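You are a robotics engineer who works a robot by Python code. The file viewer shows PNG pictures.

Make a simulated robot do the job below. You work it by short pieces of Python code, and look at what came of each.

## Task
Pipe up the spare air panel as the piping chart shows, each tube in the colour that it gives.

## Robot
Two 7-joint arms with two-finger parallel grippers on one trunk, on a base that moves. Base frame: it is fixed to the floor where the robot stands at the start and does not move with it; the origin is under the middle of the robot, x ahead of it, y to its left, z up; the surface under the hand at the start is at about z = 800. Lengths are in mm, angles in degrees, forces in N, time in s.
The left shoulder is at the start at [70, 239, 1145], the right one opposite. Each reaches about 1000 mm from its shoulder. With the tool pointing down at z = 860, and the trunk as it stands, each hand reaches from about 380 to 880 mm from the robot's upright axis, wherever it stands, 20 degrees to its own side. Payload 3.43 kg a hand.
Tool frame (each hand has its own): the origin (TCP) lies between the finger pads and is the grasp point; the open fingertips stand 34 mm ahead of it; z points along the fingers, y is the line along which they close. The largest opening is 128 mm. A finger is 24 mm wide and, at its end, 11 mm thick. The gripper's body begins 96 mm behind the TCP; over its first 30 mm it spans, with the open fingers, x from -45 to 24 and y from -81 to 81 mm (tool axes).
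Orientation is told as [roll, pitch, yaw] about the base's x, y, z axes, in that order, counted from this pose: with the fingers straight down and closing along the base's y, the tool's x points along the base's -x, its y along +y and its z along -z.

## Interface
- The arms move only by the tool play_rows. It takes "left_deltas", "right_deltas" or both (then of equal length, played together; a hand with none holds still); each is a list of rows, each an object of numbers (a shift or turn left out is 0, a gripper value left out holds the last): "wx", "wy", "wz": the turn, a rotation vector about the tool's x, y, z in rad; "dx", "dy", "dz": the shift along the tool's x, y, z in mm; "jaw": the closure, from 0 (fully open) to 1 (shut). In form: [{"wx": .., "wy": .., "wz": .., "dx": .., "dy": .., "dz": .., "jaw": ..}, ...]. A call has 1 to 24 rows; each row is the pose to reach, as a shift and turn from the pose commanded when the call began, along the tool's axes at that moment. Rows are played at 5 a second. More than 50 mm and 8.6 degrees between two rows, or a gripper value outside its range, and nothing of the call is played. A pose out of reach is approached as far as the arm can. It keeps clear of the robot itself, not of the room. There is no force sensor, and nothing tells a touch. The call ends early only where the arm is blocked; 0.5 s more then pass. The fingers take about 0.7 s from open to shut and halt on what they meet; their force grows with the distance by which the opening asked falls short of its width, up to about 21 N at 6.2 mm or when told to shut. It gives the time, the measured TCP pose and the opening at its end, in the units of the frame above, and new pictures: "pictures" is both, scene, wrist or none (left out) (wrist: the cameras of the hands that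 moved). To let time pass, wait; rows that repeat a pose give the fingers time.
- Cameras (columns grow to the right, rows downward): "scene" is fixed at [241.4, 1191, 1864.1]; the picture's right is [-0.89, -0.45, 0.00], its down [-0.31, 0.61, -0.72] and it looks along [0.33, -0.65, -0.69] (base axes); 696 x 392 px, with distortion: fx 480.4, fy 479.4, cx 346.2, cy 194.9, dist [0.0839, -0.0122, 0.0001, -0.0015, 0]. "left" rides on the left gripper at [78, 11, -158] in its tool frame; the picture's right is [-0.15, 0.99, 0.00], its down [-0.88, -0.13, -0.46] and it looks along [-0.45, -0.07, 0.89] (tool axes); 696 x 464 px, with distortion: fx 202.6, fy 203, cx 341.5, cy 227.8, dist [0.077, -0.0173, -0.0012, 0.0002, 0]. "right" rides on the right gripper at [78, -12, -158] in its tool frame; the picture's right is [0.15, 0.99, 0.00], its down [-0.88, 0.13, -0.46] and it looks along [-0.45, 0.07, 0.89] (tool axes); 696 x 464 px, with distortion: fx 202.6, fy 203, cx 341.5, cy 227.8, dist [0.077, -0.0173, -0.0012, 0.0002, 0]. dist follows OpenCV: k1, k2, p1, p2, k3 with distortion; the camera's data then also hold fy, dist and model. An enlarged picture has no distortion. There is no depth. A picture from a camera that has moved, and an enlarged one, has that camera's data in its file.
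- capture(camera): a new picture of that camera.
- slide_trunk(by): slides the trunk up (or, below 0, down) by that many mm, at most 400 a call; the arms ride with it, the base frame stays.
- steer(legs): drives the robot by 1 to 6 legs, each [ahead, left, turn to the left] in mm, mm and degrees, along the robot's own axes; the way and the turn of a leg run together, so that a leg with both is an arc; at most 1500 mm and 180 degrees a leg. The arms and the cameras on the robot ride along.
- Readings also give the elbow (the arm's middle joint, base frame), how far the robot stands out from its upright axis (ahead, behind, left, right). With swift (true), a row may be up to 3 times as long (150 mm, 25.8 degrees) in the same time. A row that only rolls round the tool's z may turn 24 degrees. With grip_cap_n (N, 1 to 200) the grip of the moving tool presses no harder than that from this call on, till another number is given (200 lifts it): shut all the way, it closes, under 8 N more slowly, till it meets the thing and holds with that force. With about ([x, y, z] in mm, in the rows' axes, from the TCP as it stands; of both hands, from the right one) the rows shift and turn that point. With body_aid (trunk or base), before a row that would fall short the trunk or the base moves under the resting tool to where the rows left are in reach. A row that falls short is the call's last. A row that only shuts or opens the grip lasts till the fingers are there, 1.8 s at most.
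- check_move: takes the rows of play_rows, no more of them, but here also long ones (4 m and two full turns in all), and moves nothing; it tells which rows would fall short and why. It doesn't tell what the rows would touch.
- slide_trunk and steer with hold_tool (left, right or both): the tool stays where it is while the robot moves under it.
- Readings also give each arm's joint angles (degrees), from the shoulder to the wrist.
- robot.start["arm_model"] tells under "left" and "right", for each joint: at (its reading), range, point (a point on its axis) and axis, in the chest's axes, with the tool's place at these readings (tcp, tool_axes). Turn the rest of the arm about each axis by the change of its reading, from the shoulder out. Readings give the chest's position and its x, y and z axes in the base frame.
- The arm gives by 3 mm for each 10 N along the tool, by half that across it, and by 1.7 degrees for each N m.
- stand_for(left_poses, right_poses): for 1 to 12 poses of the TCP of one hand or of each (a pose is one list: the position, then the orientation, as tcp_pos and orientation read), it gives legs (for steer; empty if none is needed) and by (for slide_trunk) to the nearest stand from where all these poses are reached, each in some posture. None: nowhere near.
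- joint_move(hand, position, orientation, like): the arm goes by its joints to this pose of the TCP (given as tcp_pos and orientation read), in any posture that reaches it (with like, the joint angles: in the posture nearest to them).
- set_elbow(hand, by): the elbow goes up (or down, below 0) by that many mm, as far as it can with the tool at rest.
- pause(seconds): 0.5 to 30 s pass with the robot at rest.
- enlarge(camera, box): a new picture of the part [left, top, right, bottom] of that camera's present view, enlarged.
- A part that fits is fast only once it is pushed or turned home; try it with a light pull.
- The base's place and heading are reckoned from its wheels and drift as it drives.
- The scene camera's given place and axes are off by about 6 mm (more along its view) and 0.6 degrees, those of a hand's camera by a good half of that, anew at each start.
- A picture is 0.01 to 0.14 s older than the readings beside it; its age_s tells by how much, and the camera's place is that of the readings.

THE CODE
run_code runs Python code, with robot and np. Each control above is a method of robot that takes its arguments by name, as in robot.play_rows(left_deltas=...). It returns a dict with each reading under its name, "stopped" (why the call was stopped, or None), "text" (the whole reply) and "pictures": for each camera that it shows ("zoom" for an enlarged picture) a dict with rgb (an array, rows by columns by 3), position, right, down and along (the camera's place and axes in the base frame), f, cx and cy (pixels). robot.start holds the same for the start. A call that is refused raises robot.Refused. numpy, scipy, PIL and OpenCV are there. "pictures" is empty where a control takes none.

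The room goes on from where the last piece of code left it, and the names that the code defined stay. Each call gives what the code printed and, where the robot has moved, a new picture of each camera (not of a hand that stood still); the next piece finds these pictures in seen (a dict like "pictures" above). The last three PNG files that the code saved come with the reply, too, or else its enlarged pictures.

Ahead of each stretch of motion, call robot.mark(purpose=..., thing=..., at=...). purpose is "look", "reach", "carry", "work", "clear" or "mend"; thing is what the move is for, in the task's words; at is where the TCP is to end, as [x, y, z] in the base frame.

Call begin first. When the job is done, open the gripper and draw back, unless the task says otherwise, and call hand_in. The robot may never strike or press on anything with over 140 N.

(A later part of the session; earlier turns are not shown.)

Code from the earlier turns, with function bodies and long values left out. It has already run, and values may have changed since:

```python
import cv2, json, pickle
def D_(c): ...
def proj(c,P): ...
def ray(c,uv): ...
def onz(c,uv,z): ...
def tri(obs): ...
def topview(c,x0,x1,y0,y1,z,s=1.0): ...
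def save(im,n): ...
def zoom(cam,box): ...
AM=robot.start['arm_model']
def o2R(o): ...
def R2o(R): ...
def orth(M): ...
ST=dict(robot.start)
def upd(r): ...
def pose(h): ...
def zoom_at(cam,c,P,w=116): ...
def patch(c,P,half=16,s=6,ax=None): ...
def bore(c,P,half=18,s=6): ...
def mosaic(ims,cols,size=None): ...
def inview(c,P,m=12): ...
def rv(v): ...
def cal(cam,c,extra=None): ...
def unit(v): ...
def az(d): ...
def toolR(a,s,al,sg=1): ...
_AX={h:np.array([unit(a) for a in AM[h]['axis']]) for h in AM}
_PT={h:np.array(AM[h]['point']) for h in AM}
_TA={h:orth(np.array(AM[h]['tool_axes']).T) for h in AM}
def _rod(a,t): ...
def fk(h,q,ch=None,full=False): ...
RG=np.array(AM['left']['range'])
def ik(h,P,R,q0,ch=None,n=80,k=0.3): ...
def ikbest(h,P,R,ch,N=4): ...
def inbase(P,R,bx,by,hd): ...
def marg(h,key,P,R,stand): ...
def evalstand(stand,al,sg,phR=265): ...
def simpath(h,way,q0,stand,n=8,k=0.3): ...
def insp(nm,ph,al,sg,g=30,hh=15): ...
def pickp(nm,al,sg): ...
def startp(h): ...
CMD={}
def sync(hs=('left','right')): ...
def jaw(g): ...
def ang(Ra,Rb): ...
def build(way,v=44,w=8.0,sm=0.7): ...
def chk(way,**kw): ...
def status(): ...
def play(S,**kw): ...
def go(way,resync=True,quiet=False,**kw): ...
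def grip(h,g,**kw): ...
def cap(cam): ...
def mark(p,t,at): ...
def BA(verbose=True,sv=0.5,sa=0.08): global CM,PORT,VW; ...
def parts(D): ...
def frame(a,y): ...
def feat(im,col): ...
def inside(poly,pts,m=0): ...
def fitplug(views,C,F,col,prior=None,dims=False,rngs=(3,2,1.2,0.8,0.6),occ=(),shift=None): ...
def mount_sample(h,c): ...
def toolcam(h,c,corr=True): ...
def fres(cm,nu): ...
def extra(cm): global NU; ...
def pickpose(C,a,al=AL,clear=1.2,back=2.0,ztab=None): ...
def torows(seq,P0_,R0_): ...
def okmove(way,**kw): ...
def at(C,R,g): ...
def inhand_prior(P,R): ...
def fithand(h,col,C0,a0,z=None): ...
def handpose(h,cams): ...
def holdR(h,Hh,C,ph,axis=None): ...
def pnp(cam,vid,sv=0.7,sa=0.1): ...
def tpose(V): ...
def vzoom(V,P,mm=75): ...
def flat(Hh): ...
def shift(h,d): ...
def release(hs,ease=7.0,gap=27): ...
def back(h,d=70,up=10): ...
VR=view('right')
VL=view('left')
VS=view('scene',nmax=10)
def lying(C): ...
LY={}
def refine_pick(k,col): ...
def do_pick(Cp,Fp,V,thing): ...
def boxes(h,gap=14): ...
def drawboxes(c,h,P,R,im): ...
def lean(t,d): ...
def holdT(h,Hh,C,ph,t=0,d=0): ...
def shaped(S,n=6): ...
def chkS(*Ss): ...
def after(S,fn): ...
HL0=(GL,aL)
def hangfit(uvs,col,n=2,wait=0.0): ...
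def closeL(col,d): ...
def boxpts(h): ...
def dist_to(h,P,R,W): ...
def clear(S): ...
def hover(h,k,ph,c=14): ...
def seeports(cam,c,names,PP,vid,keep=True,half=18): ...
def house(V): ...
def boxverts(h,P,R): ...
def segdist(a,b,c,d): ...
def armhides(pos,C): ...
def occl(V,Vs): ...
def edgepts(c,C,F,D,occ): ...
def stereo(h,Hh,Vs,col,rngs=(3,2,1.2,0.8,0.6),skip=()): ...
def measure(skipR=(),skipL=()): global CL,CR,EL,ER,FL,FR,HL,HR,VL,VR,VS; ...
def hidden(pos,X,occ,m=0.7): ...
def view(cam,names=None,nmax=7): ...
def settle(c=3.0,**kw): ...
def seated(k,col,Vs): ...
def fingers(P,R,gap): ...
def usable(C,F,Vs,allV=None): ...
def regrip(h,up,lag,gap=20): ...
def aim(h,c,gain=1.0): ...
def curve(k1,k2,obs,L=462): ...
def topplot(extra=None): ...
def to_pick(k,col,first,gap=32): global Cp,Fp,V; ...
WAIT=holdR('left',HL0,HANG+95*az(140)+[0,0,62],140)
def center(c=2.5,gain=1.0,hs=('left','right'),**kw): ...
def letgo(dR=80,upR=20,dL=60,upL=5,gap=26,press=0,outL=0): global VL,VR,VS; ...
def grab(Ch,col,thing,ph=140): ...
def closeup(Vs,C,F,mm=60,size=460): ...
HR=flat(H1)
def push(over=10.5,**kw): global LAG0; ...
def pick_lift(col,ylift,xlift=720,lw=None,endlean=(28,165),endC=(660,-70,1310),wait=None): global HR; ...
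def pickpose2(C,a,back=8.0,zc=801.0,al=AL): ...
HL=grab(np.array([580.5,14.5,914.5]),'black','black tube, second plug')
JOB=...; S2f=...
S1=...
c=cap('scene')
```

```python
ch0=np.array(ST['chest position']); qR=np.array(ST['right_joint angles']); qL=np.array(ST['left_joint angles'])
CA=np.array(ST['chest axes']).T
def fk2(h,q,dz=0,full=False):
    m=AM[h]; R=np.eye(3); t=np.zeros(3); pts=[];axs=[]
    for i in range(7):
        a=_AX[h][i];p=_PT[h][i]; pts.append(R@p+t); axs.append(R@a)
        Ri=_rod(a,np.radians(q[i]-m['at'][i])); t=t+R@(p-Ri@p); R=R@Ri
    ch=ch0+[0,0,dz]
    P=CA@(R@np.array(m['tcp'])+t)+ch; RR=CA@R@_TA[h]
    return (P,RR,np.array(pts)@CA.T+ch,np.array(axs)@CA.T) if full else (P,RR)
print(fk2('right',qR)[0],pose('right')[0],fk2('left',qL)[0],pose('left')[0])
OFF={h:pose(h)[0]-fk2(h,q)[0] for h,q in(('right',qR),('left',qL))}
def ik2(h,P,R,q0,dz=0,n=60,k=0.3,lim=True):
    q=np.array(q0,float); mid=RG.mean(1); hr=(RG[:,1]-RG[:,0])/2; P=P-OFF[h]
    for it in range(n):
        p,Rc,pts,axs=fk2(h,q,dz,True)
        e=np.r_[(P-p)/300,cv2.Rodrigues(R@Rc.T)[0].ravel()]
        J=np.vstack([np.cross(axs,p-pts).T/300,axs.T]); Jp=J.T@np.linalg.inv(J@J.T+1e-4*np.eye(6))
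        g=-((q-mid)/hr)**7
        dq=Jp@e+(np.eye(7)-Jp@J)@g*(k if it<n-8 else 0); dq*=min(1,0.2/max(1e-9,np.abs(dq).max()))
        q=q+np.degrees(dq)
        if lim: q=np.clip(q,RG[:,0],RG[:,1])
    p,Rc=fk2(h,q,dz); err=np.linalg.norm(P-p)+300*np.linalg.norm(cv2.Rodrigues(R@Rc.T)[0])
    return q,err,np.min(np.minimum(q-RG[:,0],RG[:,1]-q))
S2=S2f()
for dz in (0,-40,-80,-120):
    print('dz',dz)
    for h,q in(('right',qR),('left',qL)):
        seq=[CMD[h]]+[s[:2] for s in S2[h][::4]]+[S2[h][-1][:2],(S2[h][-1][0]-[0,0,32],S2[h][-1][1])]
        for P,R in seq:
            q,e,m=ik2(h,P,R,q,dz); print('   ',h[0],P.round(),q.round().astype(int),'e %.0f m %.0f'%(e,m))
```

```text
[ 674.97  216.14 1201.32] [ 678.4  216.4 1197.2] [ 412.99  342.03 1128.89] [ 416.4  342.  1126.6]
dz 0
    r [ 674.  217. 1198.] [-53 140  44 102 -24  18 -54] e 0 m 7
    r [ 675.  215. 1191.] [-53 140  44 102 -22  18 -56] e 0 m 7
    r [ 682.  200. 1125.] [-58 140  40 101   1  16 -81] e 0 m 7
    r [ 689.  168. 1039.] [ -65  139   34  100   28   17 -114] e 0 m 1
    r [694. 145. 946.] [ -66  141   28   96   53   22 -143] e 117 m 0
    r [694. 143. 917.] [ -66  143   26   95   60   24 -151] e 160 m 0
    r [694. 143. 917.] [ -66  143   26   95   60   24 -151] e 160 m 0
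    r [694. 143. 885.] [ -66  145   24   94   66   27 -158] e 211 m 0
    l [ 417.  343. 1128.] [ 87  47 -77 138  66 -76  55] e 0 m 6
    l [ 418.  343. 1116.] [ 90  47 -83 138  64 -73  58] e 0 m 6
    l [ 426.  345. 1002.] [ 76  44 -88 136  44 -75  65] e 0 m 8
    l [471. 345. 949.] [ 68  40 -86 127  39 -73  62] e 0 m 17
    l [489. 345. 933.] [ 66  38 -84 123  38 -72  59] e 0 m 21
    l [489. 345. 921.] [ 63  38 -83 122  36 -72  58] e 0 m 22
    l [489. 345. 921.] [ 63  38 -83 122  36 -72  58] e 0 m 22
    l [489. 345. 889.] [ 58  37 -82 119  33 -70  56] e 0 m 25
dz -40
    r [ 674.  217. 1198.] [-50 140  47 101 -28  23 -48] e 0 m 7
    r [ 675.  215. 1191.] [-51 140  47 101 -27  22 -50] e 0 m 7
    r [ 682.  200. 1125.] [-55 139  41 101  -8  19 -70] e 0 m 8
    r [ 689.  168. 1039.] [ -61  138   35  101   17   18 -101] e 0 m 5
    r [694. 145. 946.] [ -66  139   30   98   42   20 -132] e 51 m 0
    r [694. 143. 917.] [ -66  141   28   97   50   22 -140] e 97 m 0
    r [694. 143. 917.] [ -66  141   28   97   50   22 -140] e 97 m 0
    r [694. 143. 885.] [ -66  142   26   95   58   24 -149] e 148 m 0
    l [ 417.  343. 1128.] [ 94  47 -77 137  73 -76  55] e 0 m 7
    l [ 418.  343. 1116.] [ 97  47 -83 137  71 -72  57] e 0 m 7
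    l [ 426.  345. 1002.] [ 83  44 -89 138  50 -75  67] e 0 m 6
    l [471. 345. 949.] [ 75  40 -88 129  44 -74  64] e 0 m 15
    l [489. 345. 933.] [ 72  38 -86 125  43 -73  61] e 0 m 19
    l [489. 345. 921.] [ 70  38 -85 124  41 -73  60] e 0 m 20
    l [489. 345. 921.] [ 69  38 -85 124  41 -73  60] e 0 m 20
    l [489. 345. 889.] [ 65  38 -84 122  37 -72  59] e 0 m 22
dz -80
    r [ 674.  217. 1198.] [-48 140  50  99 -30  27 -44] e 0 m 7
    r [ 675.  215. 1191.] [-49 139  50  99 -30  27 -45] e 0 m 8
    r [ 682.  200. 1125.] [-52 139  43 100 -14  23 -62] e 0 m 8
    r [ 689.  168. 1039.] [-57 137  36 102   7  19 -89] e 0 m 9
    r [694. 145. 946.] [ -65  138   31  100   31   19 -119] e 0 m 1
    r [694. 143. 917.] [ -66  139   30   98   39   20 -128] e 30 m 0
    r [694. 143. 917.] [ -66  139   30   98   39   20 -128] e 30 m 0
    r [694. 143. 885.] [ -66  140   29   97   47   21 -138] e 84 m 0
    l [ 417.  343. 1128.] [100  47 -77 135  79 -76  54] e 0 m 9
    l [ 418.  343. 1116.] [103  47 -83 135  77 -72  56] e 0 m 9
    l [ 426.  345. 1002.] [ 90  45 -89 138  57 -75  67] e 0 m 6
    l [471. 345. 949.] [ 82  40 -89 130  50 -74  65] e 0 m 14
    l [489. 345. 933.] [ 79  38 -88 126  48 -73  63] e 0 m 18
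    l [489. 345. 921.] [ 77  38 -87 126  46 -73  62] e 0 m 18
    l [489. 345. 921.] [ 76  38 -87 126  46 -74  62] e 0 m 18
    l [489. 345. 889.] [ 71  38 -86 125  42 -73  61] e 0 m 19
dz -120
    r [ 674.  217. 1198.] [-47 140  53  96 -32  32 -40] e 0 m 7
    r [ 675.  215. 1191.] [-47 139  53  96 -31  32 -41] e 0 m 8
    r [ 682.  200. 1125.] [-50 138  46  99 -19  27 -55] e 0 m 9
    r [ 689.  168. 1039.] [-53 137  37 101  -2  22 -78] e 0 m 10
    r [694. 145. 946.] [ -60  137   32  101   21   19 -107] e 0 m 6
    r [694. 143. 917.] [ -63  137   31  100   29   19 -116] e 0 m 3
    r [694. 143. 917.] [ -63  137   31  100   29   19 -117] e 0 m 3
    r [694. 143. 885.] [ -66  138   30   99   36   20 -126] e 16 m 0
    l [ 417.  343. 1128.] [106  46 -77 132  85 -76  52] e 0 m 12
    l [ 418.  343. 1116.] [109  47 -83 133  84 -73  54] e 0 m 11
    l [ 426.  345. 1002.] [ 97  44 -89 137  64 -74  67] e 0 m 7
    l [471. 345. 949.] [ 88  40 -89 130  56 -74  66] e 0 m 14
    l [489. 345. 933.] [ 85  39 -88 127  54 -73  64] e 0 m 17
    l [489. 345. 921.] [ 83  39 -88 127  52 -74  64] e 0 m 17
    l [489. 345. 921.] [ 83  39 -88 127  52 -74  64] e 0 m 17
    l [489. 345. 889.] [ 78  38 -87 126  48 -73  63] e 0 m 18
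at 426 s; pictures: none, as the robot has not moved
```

```python
print({k:PORT[k].round(0).tolist() for k in PORT})
for dz in (-170,-190):
    print('dz',dz)
    W=[{'left':holdR('left',HL,[438,345,950-dz],179),'right':holdR('right',HR,[690,200,1005-dz],272)}]
    for h,q in(('right',qR),('left',qL)):
        P,R=W[0][h]; q,e,m=ik2(h,P,R,q,0,k=0.05); print('   ',h[0],P.round(),q.round().astype(int),'e %.0f m %.0f'%(e,m))
        seq=[s[:2] for s in S2[h][-7::3]]+[(S2[h][-1][0]-[0,0,32],S2[h][-1][1])]
        for P,R in seq:
            q,e,m=ik2(h,P,R,q,dz,k=0.05); print('   ',h[0],P.round(),q.round().astype(int),'e %.0f m %.0f'%(e,m),fk2(h,q,dz,True)[2][3].round())
z=zoom('scene',[300,60,520,310]) if False else None
r=robot.enlarge(camera='scene',box=[290,60,530,320]); save(r['pictures']['zoom']['rgb'],'m.png')
r=robot.enlarge(camera='right',box=[170,90,400,290]); save(r['pictures']['zoom']['rgb'],'m2.png')
r=robot.enlarge(camera='left',box=[240,30,480,250]); save(r['pictures']['zoom']['rgb'],'m3.png')
```

```text
{'1A': [456.0, 390.0, 864.0], '2A': [456.0, 345.0, 864.0], '3A': [456.0, 300.0, 864.0], '4A': [457.0, 255.0, 864.0], '1B': [504.0, 390.0, 864.0], '2B': [504.0, 345.0, 864.0], '3B': [504.0, 300.0, 864.0], '4B': [505.0, 255.0, 864.0], 'P': [480.0, 445.0, 864.0], 'REG': [504.0, 550.0, 864.0], 'M': [483.0, 200.0, 864.0], 'PS': [514.0, 90.0, 864.0], 'SO': [595.0, 471.0, 864.0], 'KO': [596.0, 371.0, 864.0], 'UO': [597.0, 271.0, 864.0], 'FO': [598.0, 171.0, 864.0], 'SI': [690.0, 472.0, 864.0], 'KI': [691.0, 372.0, 864.0], 'UI': [692.0, 272.0, 864.0], 'FI': [693.0, 172.0, 864.0]}
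dz -170
    r [ 692.  171. 1194.] [-53 135  44 100 -16  25 -63] e 0 m 12
    r [692. 154. 993.] [-54 133  41 102 -11  24 -70] e 0 m 12 [ 548. -316. 1260.]
    r [694. 143. 931.] [-60 133  39 102  -3  20 -83] e 0 m 6 [ 560. -314. 1231.]
    r [694. 143. 917.] [-60 134  37 101   4  20 -91] e 0 m 6 [ 563. -307. 1230.]
    r [694. 143. 885.] [ -64  134   36  101   12   18 -100] e 0 m 2 [ 571. -299. 1215.]
    l [ 423.  345. 1143.] [ 81  41 -66 137  66 -91  62] e 0 m 7
    l [488. 345. 938.] [ 82  37 -74 127  60 -84  59] e 0 m 17 [ 158.  620. 1056.]
    l [489. 345. 930.] [ 84  38 -78 127  59 -81  60] e 0 m 17 [ 156.  622. 1066.]
    l [489. 345. 921.] [ 85  38 -81 127  58 -79  61] e 0 m 17 [ 154.  623. 1071.]
    l [489. 345. 889.] [ 82  38 -84 127  54 -76  62] e 0 m 17 [ 152.  624. 1056.]
dz -190
    r [ 692.  171. 1214.] [-51 135  44  99 -16  27 -61] e 0 m 12
    r [692. 154. 993.] [-52 133  41 101 -13  25 -67] e 0 m 14 [ 544. -319. 1249.]
    r [694. 143. 931.] [-58 133  39 102  -6  21 -79] e 0 m 8 [ 556. -318. 1221.]
    r [694. 143. 917.] [-58 133  37 102   0  21 -86] e 0 m 8 [ 558. -312. 1220.]
    r [694. 143. 885.] [-61 134  36 101   7  19 -94] e 0 m 5 [ 566. -304. 1206.]
    l [ 423.  345. 1163.] [ 84  41 -65 137  69 -92  62] e 0 m 7
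    l [488. 345. 938.] [ 85  37 -74 127  63 -84  59] e 0 m 17 [ 160.  621. 1055.]
    l [489. 345. 930.] [ 87  38 -78 127  62 -81  60] e 0 m 17 [ 157.  623. 1065.]
    l [489. 345. 921.] [ 88  38 -81 127  61 -79  61] e 0 m 17 [ 155.  624. 1070.]
    l [489. 345. 889.] [ 86  38 -84 127  57 -76  62] e 0 m 17 [ 153.  625. 1055.]
at 426 s; pictures: m.png, m2.png, m3.png
```

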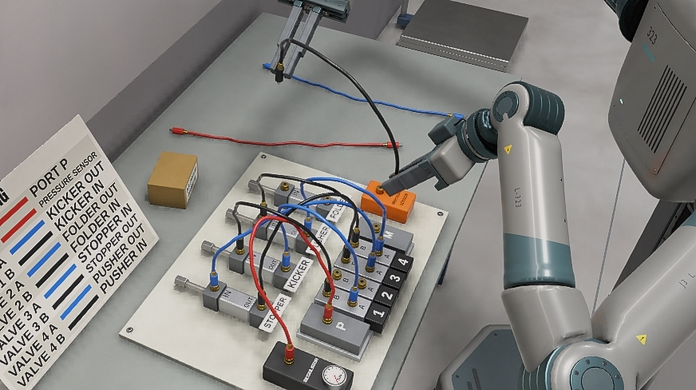

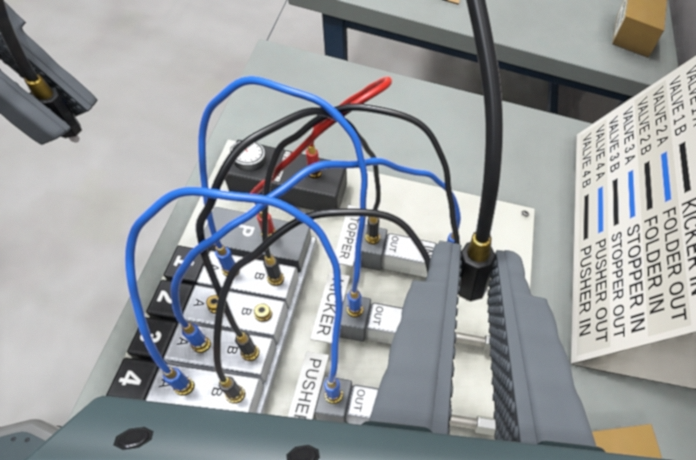

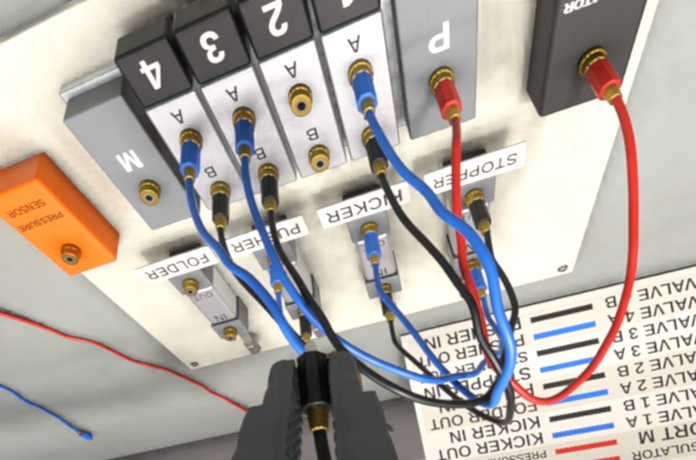

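```python
mark('carry','black tube to valve 2B and FOLDER IN',hover('right','FI',272,12)[0])
go([{'left':holdR('left',HL,[436,345,1120],179),'right':holdR('right',HR,[690,198,1190],272),'v':25}],resync=False)
r=upd(robot.slide_trunk(by=-200)); print(r['stopped']); sync(); status(); print(ST['chest position']); measure()
```

```text
5 rows t 427.9 {'left': ([-0.4, -0.5, -2.5], np.float64(0.16)), 'right': ([3.4, -1.2, -0.2], np.float64(0.56))}
None
L [421.9, 345.2, 942.2] [-0.2, -36.5, -0.9] gap 14.0 q [71, 37, -54, 138, 63, -101, 57] el [146, 614, 976]
R [694.7, 167.2, 1010.4] [0.5, 55.6, -88.0] gap 13.4 q [-53, 134, 46, 100, -20, 26, -59] el [548, -318, 1239]
[4.0, 0.5, 1072.5]
['M', '2B', '2A'] [ 0.32  1.14 -0.3  -0.1   0.04 -0.05] ['2A', 'M', 'PS', 'FO'] [-0.05 -0.76 -0.4   0.    0.01 -0.08]
right ['right', 'scene'] g [ 1.76 -0.25 34.47] angle 56.3 sd [0.15 0.21 0.27] n 170 cost 7.6 axis [0.008, -0.013, -1.0]
left ['left', 'right', 'scene'] g [ 2.1  -0.04 26.84] angle 37.0 sd [0.15 0.14 0.13] n 186 cost 4.8 axis [-0.011, -0.017, -1.0]
tip-port R [  1.11  23.05 106.23] L [-68.66  -0.72  33.86] | lag R [ 0.05 -1.21 -0.31] L [-0.56 -0.18  0.15]
at 431 s; pictures: scene, right, left, m.png
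```

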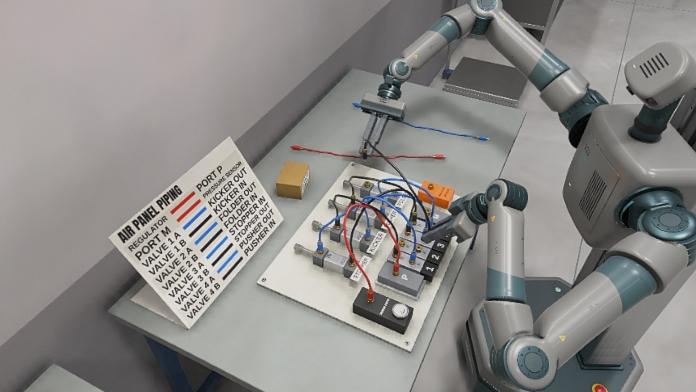

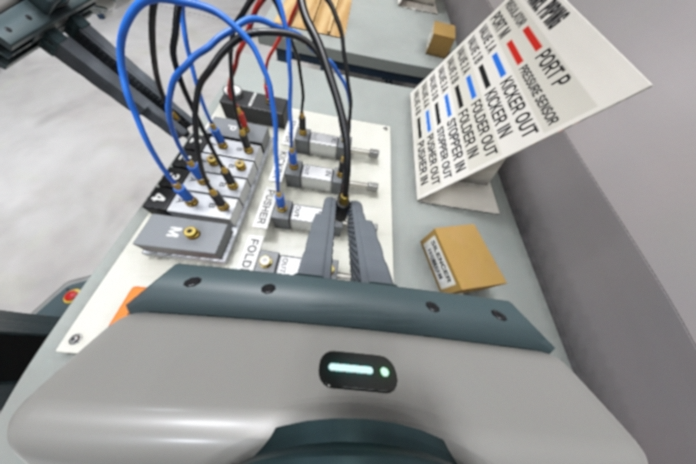

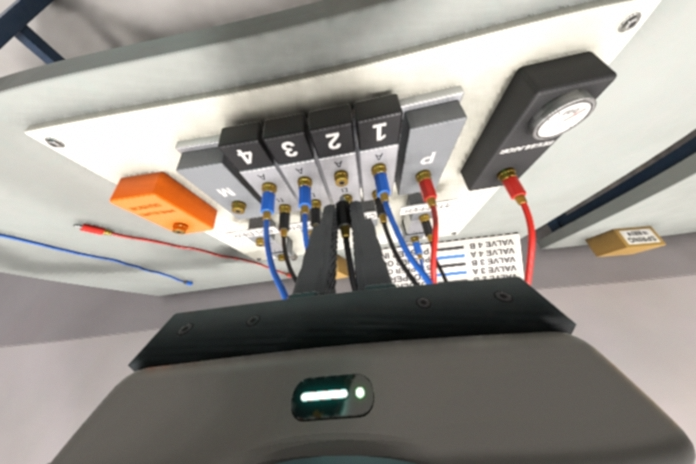

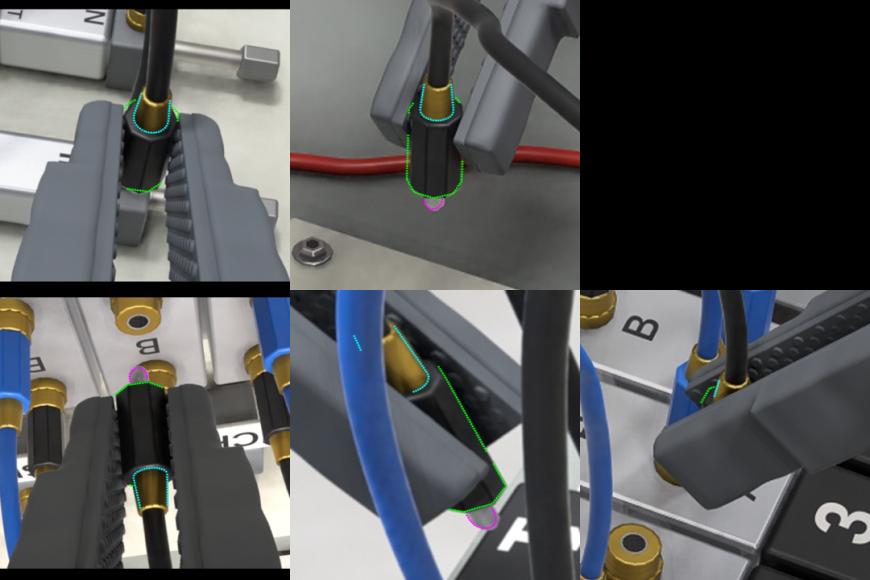

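```python
S3=build([{'left':hover('left','2B',179,26),'right':hover('right','FI',272,32),'v':22},{'left':hover('left','2B',179,12),'right':hover('right','FI',272,12),'v':8}])
chkS(S3); clear(S3)
print(robot.check_move(right_deltas=torows([S3['right'][-1],(S3['right'][-1][0]-[0,0,35],)+S3['right'][-1][1:]],*CMD['right']))['text'])
r=robot.enlarge(camera='scene',box=[310,120,490,300]); save(r['pictures']['zoom']['rgb'],'m.png')
r=robot.enlarge(camera='right',box=[40,0,400,270]); save(r['pictures']['zoom']['rgb'],'m2.png')
```

```text
[9] every row is in reach
hand clearance, plug distance: [(260, 300), (248, 289), (235, 276), (223, 265), (216, 258), (213, 256), (213, 256), (213, 256), (213, 256)]
every row is in reach
at 431 s; pictures: scene, m.png, m2.png
```

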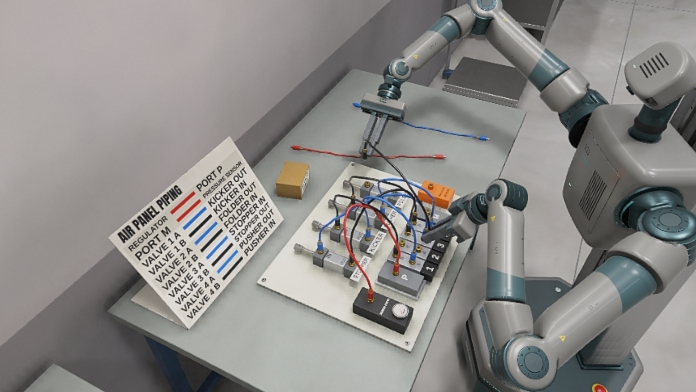

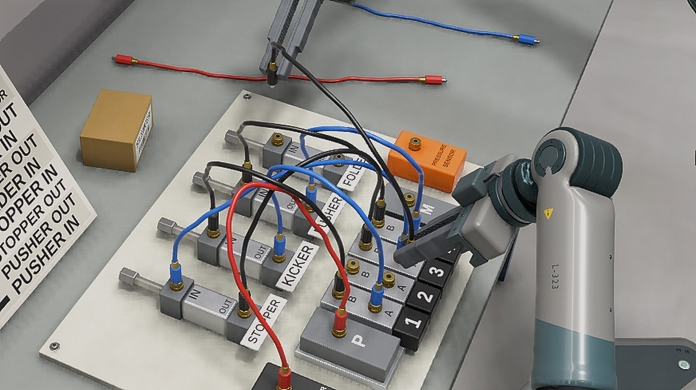

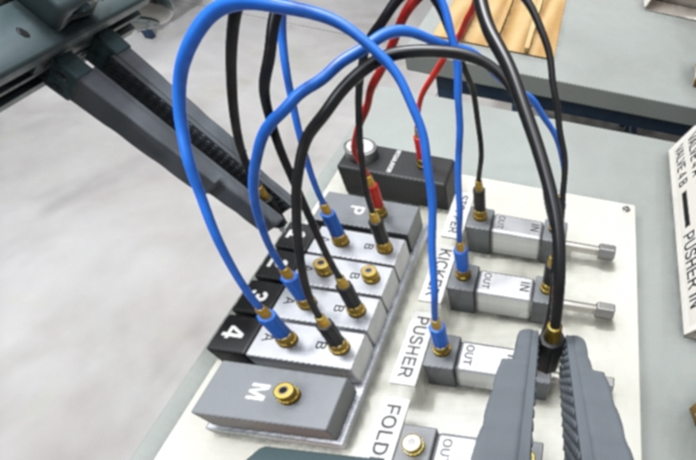

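```python
play(S3); status(); measure()
r=robot.enlarge(camera='scene',box=[310,120,490,300]); save(r['pictures']['zoom']['rgb'],'m2.png')
```

```text
L [488.5, 345.5, 920.6] [-0.3, -37.1, -0.9] gap 14.0 q [69, 32, -57, 127, 57, -96, 51] el [171, 594, 956]
R [694.5, 143.2, 914.6] [0.2, 56.0, -87.9] gap 13.4 q [-64, 129, 48, 102, -21, 22, -68] el [558, -339, 1178]
['FO', 'PS', 'M', '2B', '2A'] [-0.02  0.66  0.34 -0.02  0.04 -0.08] ['2A', '2B', 'M', 'PS', 'FO'] [-1.05  0.33  0.57 -0.04 -0.01 -0.07]
right ['right', 'left', 'scene'] g [ 1.23 -0.44 34.61] angle 57.3 sd [0.14 0.16 0.2 ] n 248 cost 13.6 axis [-0.003, -0.024, -1.0]
left ['left', 'right', 'scene'] g [ 2.18 -0.15 26.86] angle 38.3 sd [0.15 0.16 0.12] n 185 cost 4.4 axis [-0.024, -0.008, -1.0]
tip-port R [-0.52 -2.42  9.42] L [-2.24 -0.63 11.34] | lag R [-0.25 -1.62 -1.91] L [-1.64 -0.24 -0.6 ]
at 433 s; pictures: scene, right, left, m.png, m2.png
```

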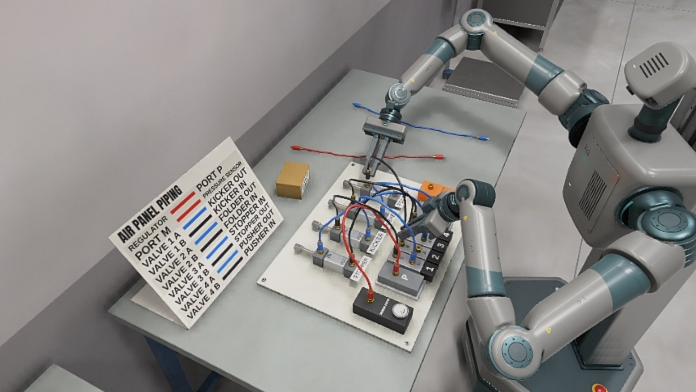

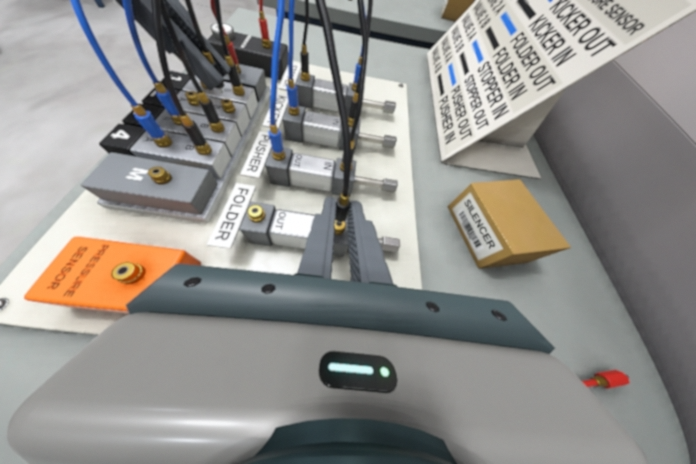

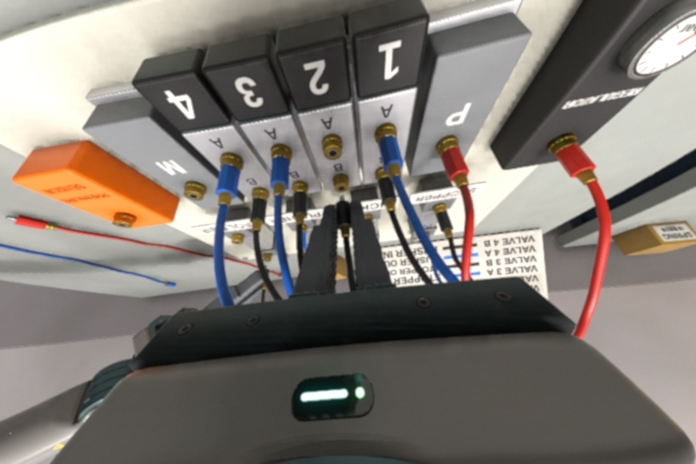

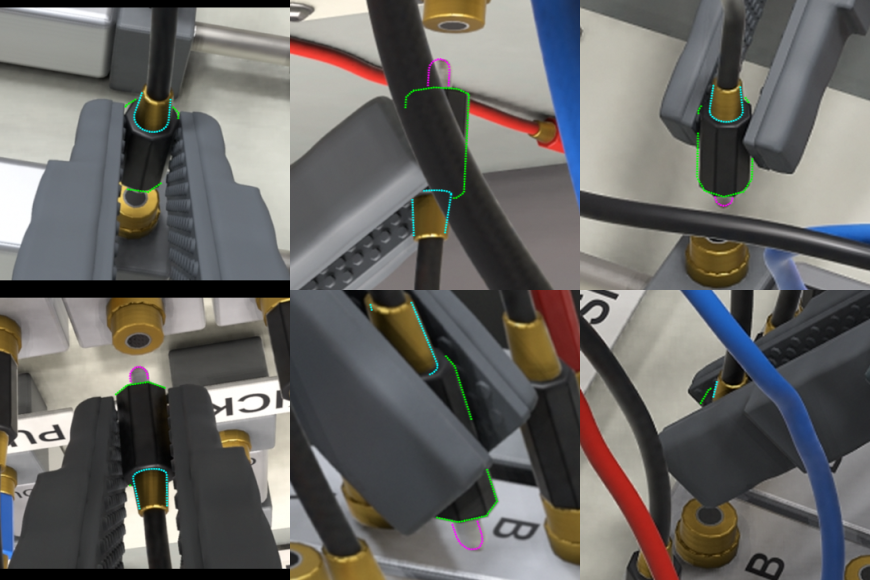

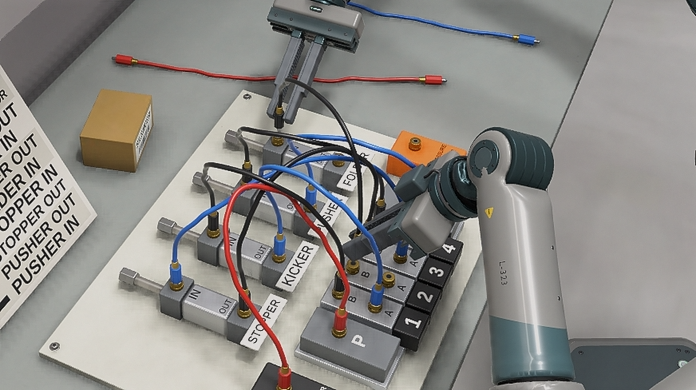

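```python
kw=dict(skipR=('left',),skipL=('scene',))
measure(**kw)
print(robot.check_move(right_deltas=torows([(CMD['right'][0]-[0,0,d],CMD['right'][1],1.0) for d in (8,16,24,32)],*CMD['right']))['text'])
center(c=3,gain=.88,**kw); status()
```

```text
['FO', 'PS', 'M', '2B', '2A'] [-0.02  0.67  0.35 -0.02  0.03 -0.08] ['2A', '2B', 'M', 'PS', 'FO'] [-1.05  0.32  0.57 -0.04 -0.01 -0.07]
right ['right', 'scene'] g [ 1.61 -0.12 34.67] angle 56.4 sd [0.13 0.2  0.27] n 160 cost 6.7 axis [0.012, -0.006, -1.0]
left ['left', 'right'] g [ 2.1  -0.17 26.92] angle 38.6 sd [0.17 0.16 0.12] n 169 cost 3.1 axis [-0.03, -0.0, -1.0]
tip-port R [ 0.12 -1.77  9.69] L [-2.26 -0.48 11.34] | lag R [-0.25 -1.62 -1.91] L [-1.63 -0.24 -0.6 ]
every row is in reach
['FO', 'PS', 'M', '2B', '2A'] [-0.3   0.42  0.88  0.05 -0.02 -0.1 ] ['2A', '2B', 'M', 'PS'] [ 0.28 -0.15  0.52 -0.01  0.01 -0.05]
right ['right', 'scene'] g [ 1.52 -0.13 34.88] angle 56.5 sd [0.13 0.2  0.27] n 168 cost 7.9 axis [0.013, -0.009, -1.0]
left ['left', 'right'] g [ 2.06  0.01 27.05] angle 38.1 sd [0.17 0.13 0.12] n 183 cost 5.3 axis [0.008, -0.006, -1.0]
tip-port R [-0.07  0.6   3.7 ] L [0.18 0.73 3.87] | lag R [-0.55 -0.87 -1.01] L [-1.48  0.39  0.36]
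L [488.2, 345.5, 912.0] [0.5, -38.7, -1.3] gap 14.0 q [68, 33, -58, 128, 54, -94, 51] el [166, 598, 950]
R [692.9, 145.5, 907.3] [0.1, 56.0, -87.9] gap 13.4 q [-65, 129, 48, 102, -21, 21, -68] el [560, -332, 1174]
at 434 s; pictures: scene, right, left, m.png
```

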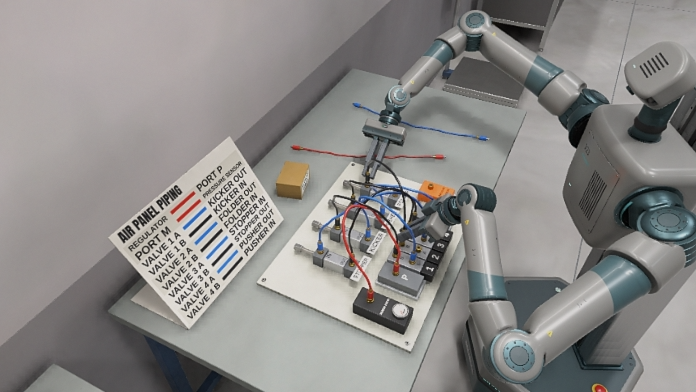

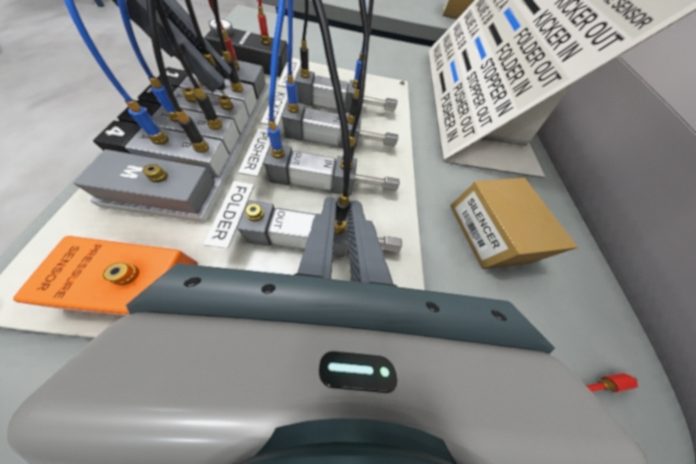

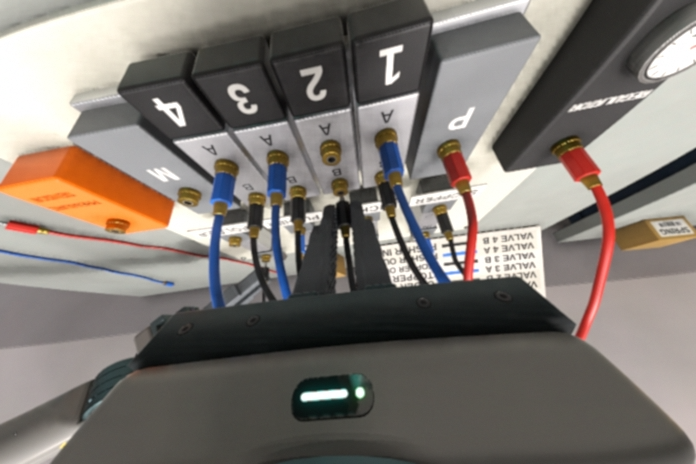

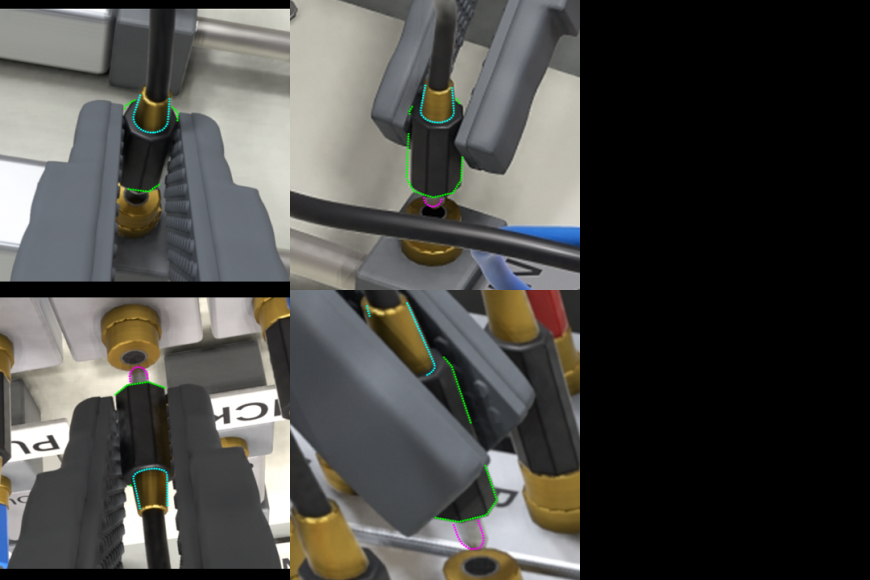

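```python
push(**kw); status()
```

```text
['FO', 'PS', 'M', '2B', '2A'] [-0.31  0.05 -0.01 -0.02 -0.02 -0.02] ['2A', 'M'] [-1.27  0.17  0.47 -0.01 -0.04 -0.01]
right ['right', 'scene'] g [ 1.64 -0.05 34.62] angle 55.7 sd [0.13 0.21 0.27] n 155 cost 6.6 axis [0.011, 0.018, -1.0]
left ['left', 'right'] g [ 2.1   0.05 26.48] angle 38.1 sd [0.18 0.14 0.12] n 145 cost 3.3 axis [0.019, -0.004, -1.0]
tip-port R [ 0.27  0.47 -4.12] L [-0.34 -0.12 -4.61] | lag R [-0.29 -1.16  4.24] L [-1.92  0.1   5.17]
['FO', 'PS', 'M', '2A'] [-0.49  1.21 -0.84 -0.11 -0.04 -0.06] ['2A', 'M'] [ 1.31 -0.21  0.36  0.    0.11 -0.02]
right ['right', 'scene'] g [ 1.83 -0.1  34.52] angle 55.7 sd [0.13 0.21 0.27] n 157 cost 6.7 axis [0.009, 0.026, -1.0]
left ['left', 'right'] g [ 2.1  -0.16 26.84] angle 38.9 sd [0.18 0.14 0.12] n 142 cost 6.2 axis [0.014, 0.009, -1.0]
tip-port R [ 0.15  0.81 -9.13] L [-0.44 -0.   -9.3 ] | lag R [-0.37 -1.18  8.56] L [-2.3   0.06 10.44]
FACE GAP R 0.37 L 0.20 13.4 14.0 net lag 9.6 10.1
L [487.1, 345.0, 897.6] [0.6, -39.7, -1.4] gap 14.0 q [66, 34, -58, 128, 51, -93, 51] el [158, 596, 940]
R [693.2, 143.5, 894.7] [0.4, 57.2, -87.7] gap 13.4 q [-67, 130, 47, 101, -13, 20, -77] el [563, -329, 1166]
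at 437 s; pictures: scene, right, left, m.png
```

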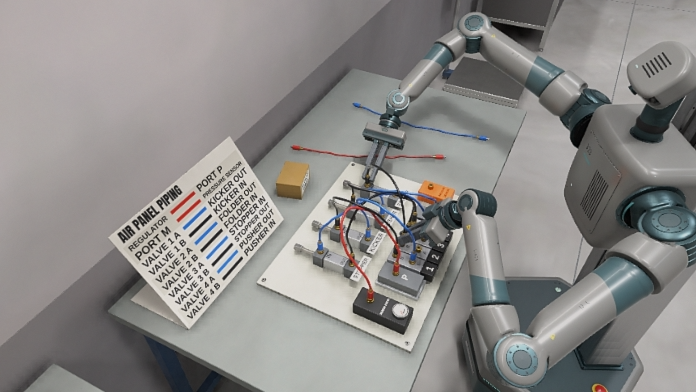

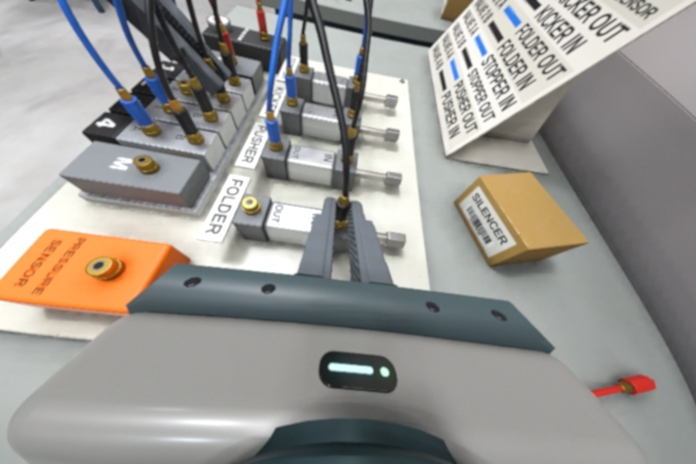

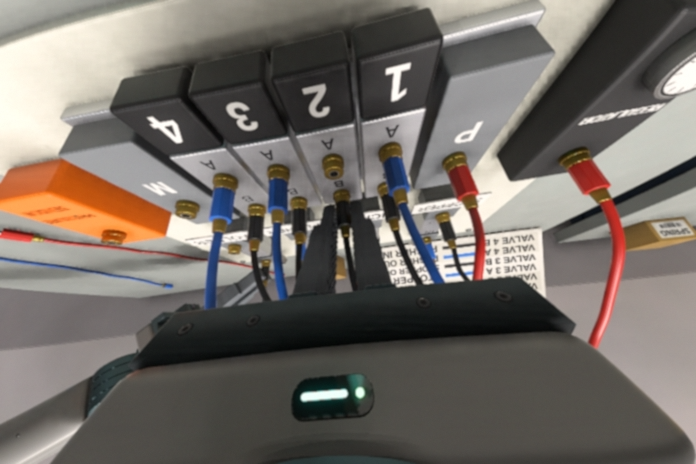

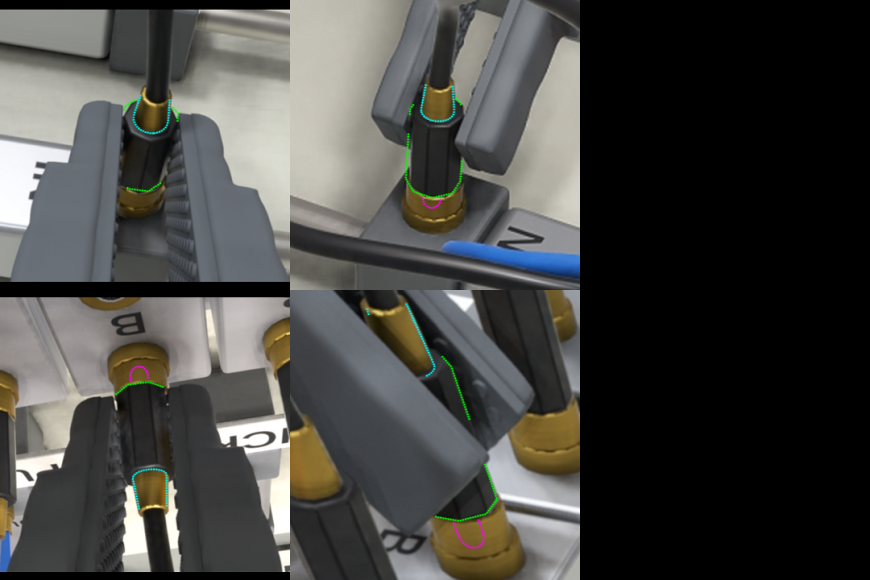

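```python
letgo(dR=85,upR=25,dL=85,upL=0,outL=35)
```

```text
L [401.9, 346.5, 960.7] [0.6, -38.6, -1.3] gap 26.0 q [75, 40, -55, 141, 66, -99, 61] el [133, 623, 1000]
R [693.6, 73.4, 961.8] [0.1, 56.1, -88.1] gap 26.4 q [-50, 123, 37, 104, -14, 29, -73] el [523, -388, 1211]
['PS', 'FO', 'M', '2A'] ['2A', 'M']
FI ['right', 'left', 'scene'] face-port [-0.25  0.05  0.07] tilt 0.2 n 415 cost 21.6
2B ['left', 'right', 'scene'] face-port [-0.32  0.21  0.61] tilt 1.5 n 440 cost 22.9
at 440 s; pictures: scene, right, left, m.png
```

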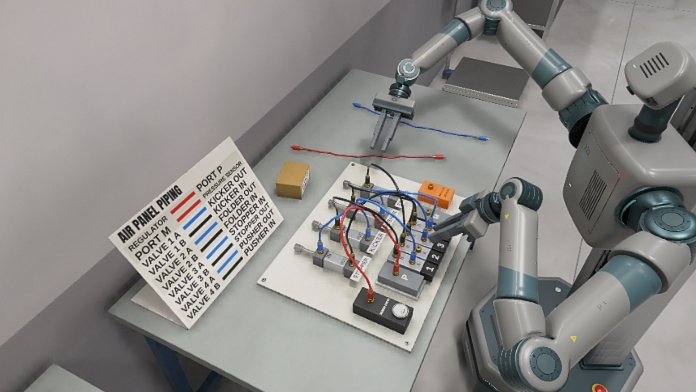

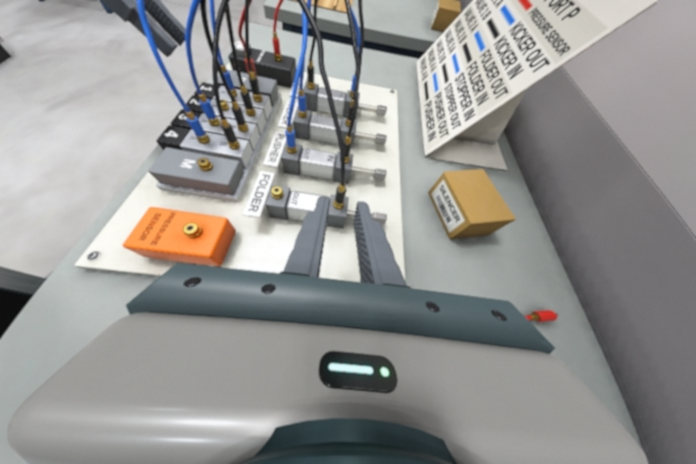

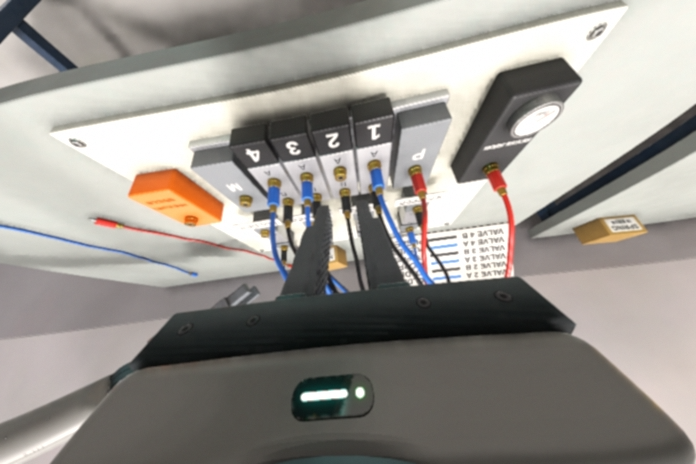

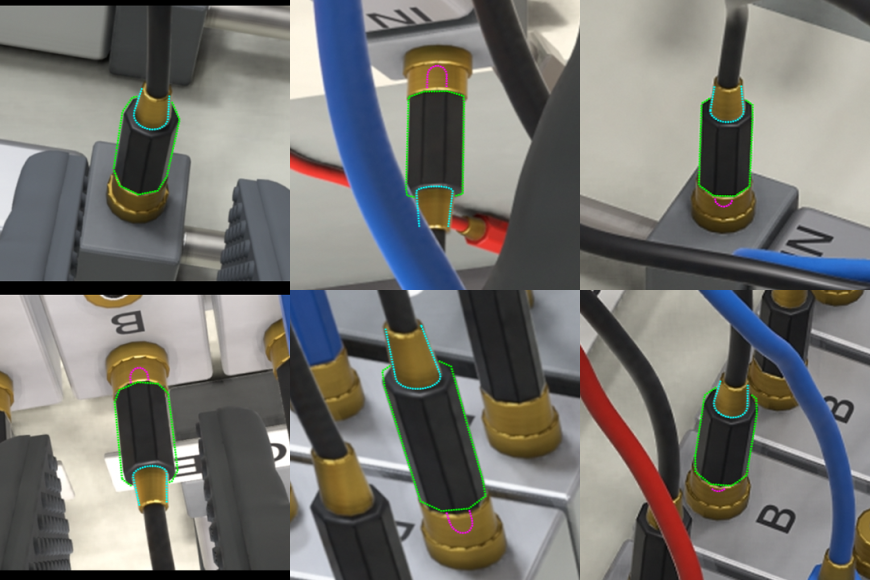

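```python
for k,c in (('1B','black'),('2B','black'),('3B','black'),('4B','black')):
    seated(k,c,[VL,VR,VS]); seated(k,c,[VR,VS])
ims=[]
for cam in('right','scene','left'):
    c=cap(cam); 
    p=proj(c,PORT['2B']+[0,0,5]) if True else None
    p=np.ravel(p); w=22 if cam=='scene' else 28
    r=robot.enlarge(camera=cam,box=[int(p[0]-w),int(p[1]-w*2/3),int(p[0]+w),int(p[1]+w*2/3)]); ims.append(cv2.resize(r['pictures']['zoom']['rgb'],(696,464)))
save(mosaic(ims+[ims[0]*0],2),'m.png')
```

```text
1B ['left', 'right', 'scene'] face-port [-0.28 -0.06  0.29] tilt 0.6 n 402 cost 20.7
1B ['right', 'scene'] face-port [-0.25 -0.09  0.28] tilt 0.5 n 317 cost 14.1
2B ['left', 'right', 'scene'] face-port [-0.33  0.2   0.62] tilt 1.4 n 439 cost 22.7
2B ['right', 'scene'] face-port [-0.27  0.06  0.57] tilt 1.5 n 332 cost 14.1
3B ['left', 'right', 'scene'] face-port [0.01 0.05 0.21] tilt 0.5 n 390 cost 16.9
3B ['right', 'scene'] face-port [ 0.05 -0.02  0.28] tilt 0.5 n 316 cost 13.5
4B ['left', 'right', 'scene'] face-port [0.   0.06 0.26] tilt 0.4 n 449 cost 19.6
4B ['right', 'scene'] face-port [ 0.08 -0.01  0.26] tilt 0.7 n 301 cost 12.5
at 440 s; pictures: m.png
```

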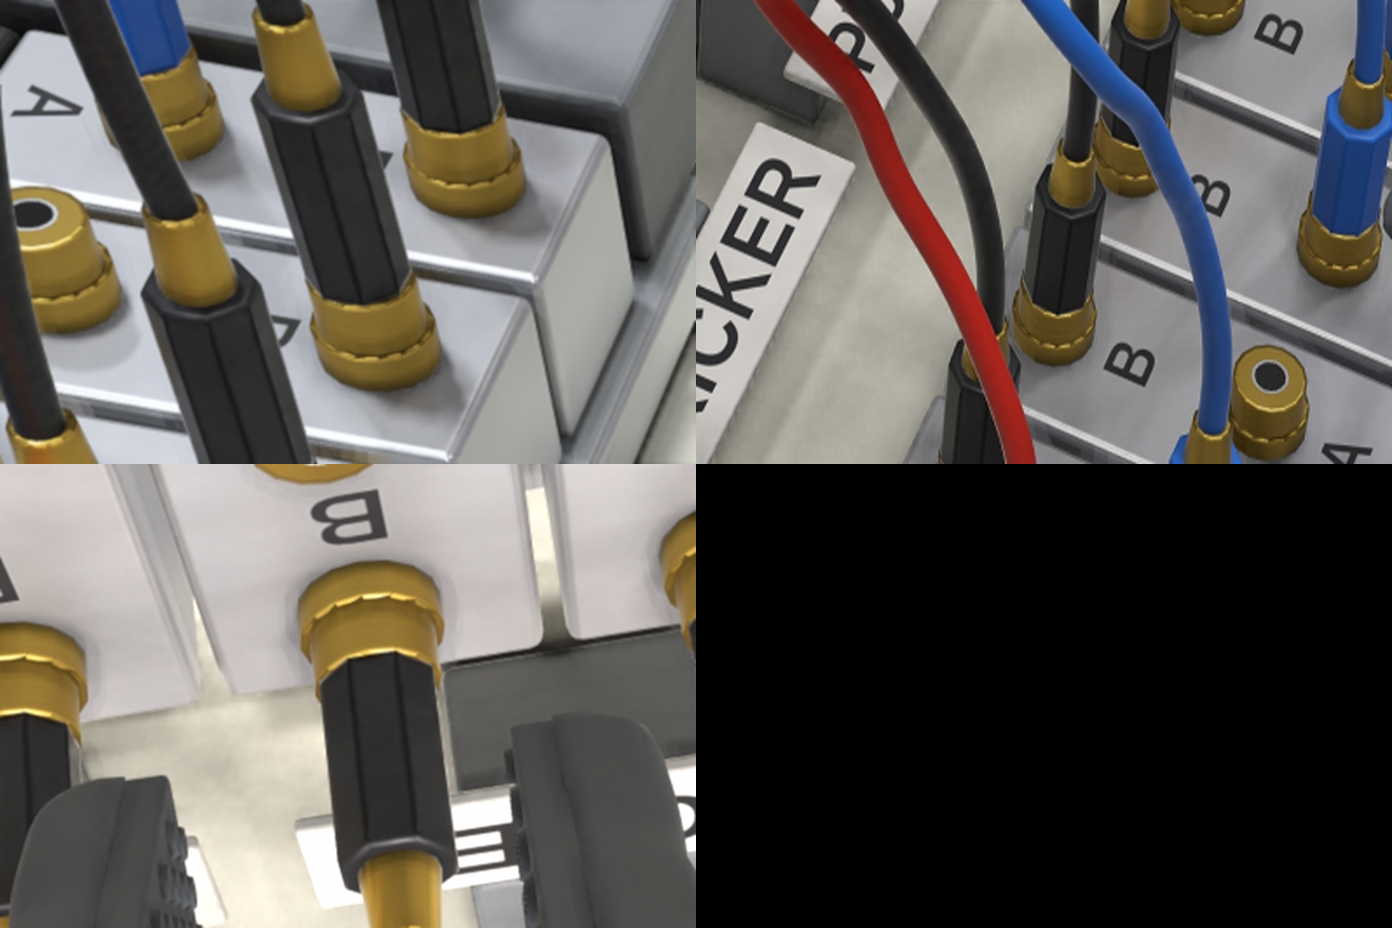

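```python
print(LY.keys(),LY['b2'],LY['r1'])
r=robot.enlarge(camera='scene',box=[280,80,510,190]); save(r['pictures']['zoom']['rgb'],'m.png')
```

```text
dict_keys(['k1', 'k2', 'k3', 'k4', 'b1', 'b2', 'b3', 'r1', 'b0', 'b1n', 'b2n', 'k4n', 'r1n']) (array([ 451.4 , -298.44,  807.23]), array([[-0.03,  0.1 , -0.99],
       [-0.04, -0.99, -0.1 ],
       [-1.  ,  0.04,  0.03]])) (array([ 555.98, -123.72,  807.1 ]), array([[-0.05,  0.4 , -0.92],
       [ 0.09, -0.91, -0.4 ],
       [-0.99, -0.1 ,  0.01]]))
at 440 s; pictures: m.png
```

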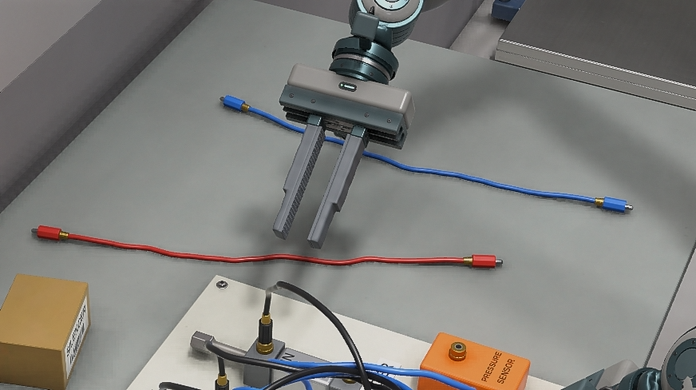

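```python
z=r['pictures']['zoom']; zc=cal('scene',z)
for n,uv in dict(bnear=(614,205),bfar=(235,103),bmid=(400,166),rnear=(485,262),rfar=(48,233),rmid=(270,258)).items(): print(n,np.round(onz(zc,uv,807.2)))
cs=cal('scene',cap('scene'))
C,F=LY['b2']; zz=cal('scene',zoom_at('scene',cs,C,w=50)); C2,F2,I=fitplug([zz],C,F,'blue',prior=lying(0),rngs=(8,5,3,2,1.2,.8)); print(C2-C,F2[:,2],I['n']); save(I['ims'][0],'m.png')
Pg,Rg=pickpose2(C,F[:,2]); pre=Pg-42*Rg[:,2]+[0,0,3]; print(Pg,R2o(Rg),pre)
ch0=np.array(ST['chest position']); CA=np.array(ST['chest axes']).T; qR=np.array(ST['right_joint angles'])
for q0 in([45,40,-60,80,0,0,0],[41,35,-40,95,-97,56,-40],[45,40,-60,100,-60,60,-100],qR):
  for dz in (0,200):
    q,e,m=ik2('right',pre-40*Rg[:,2],Rg,q0,dz,n=120); print(dz,q.round(),round(e),round(m))
print(WAIT,HL0)
```

```text
bnear [ 451. -297.  807.]
bfar [ 954. -286.  807.]
bmid [ 709. -254.  807.]
rnear [ 552. -122.  807.]
rfar [1025.   63.  807.]
rmid [774. -15. 807.]
[ 0.08  0.04 -0.02] [-0.99 -0.13  0.01] 172
[ 468.98 -296.64  835.73] [   0.    -35.   -174.15] [ 492.94 -294.18  873.14]
0 [103.  87. -98. 113. -59. 115.  55.] 8 0
200 [ 66.  82. -91. 107. -75.  92.  44.] 0 23
0 [100.  87. -95. 113. -59. 115.  56.] 10 0
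200 [ 60.  82. -84. 107. -76.  93.  45.] 0 22
0 [101.  87. -97. 113. -59. 115.  56.] 9 0
200 [ 64.  82. -89. 107. -75.  93.  44.] 0 22
0 [-15. 123. -10. 113. -45.  84.  31.] 0 24
200 [-52. 118.   3. 107. -54.  63.  31.] 0 14
(array([479.21,  81.99, 999.37]), array([[-0.6 ,  0.64,  0.47],
       [ 0.51,  0.77, -0.4 ],
       [-0.62,  0.  , -0.79]])) (array([-0.23,  0.  , 27.3 ]), array([0.62, 0.  , 0.79]))
at 440 s; pictures: m.png
```

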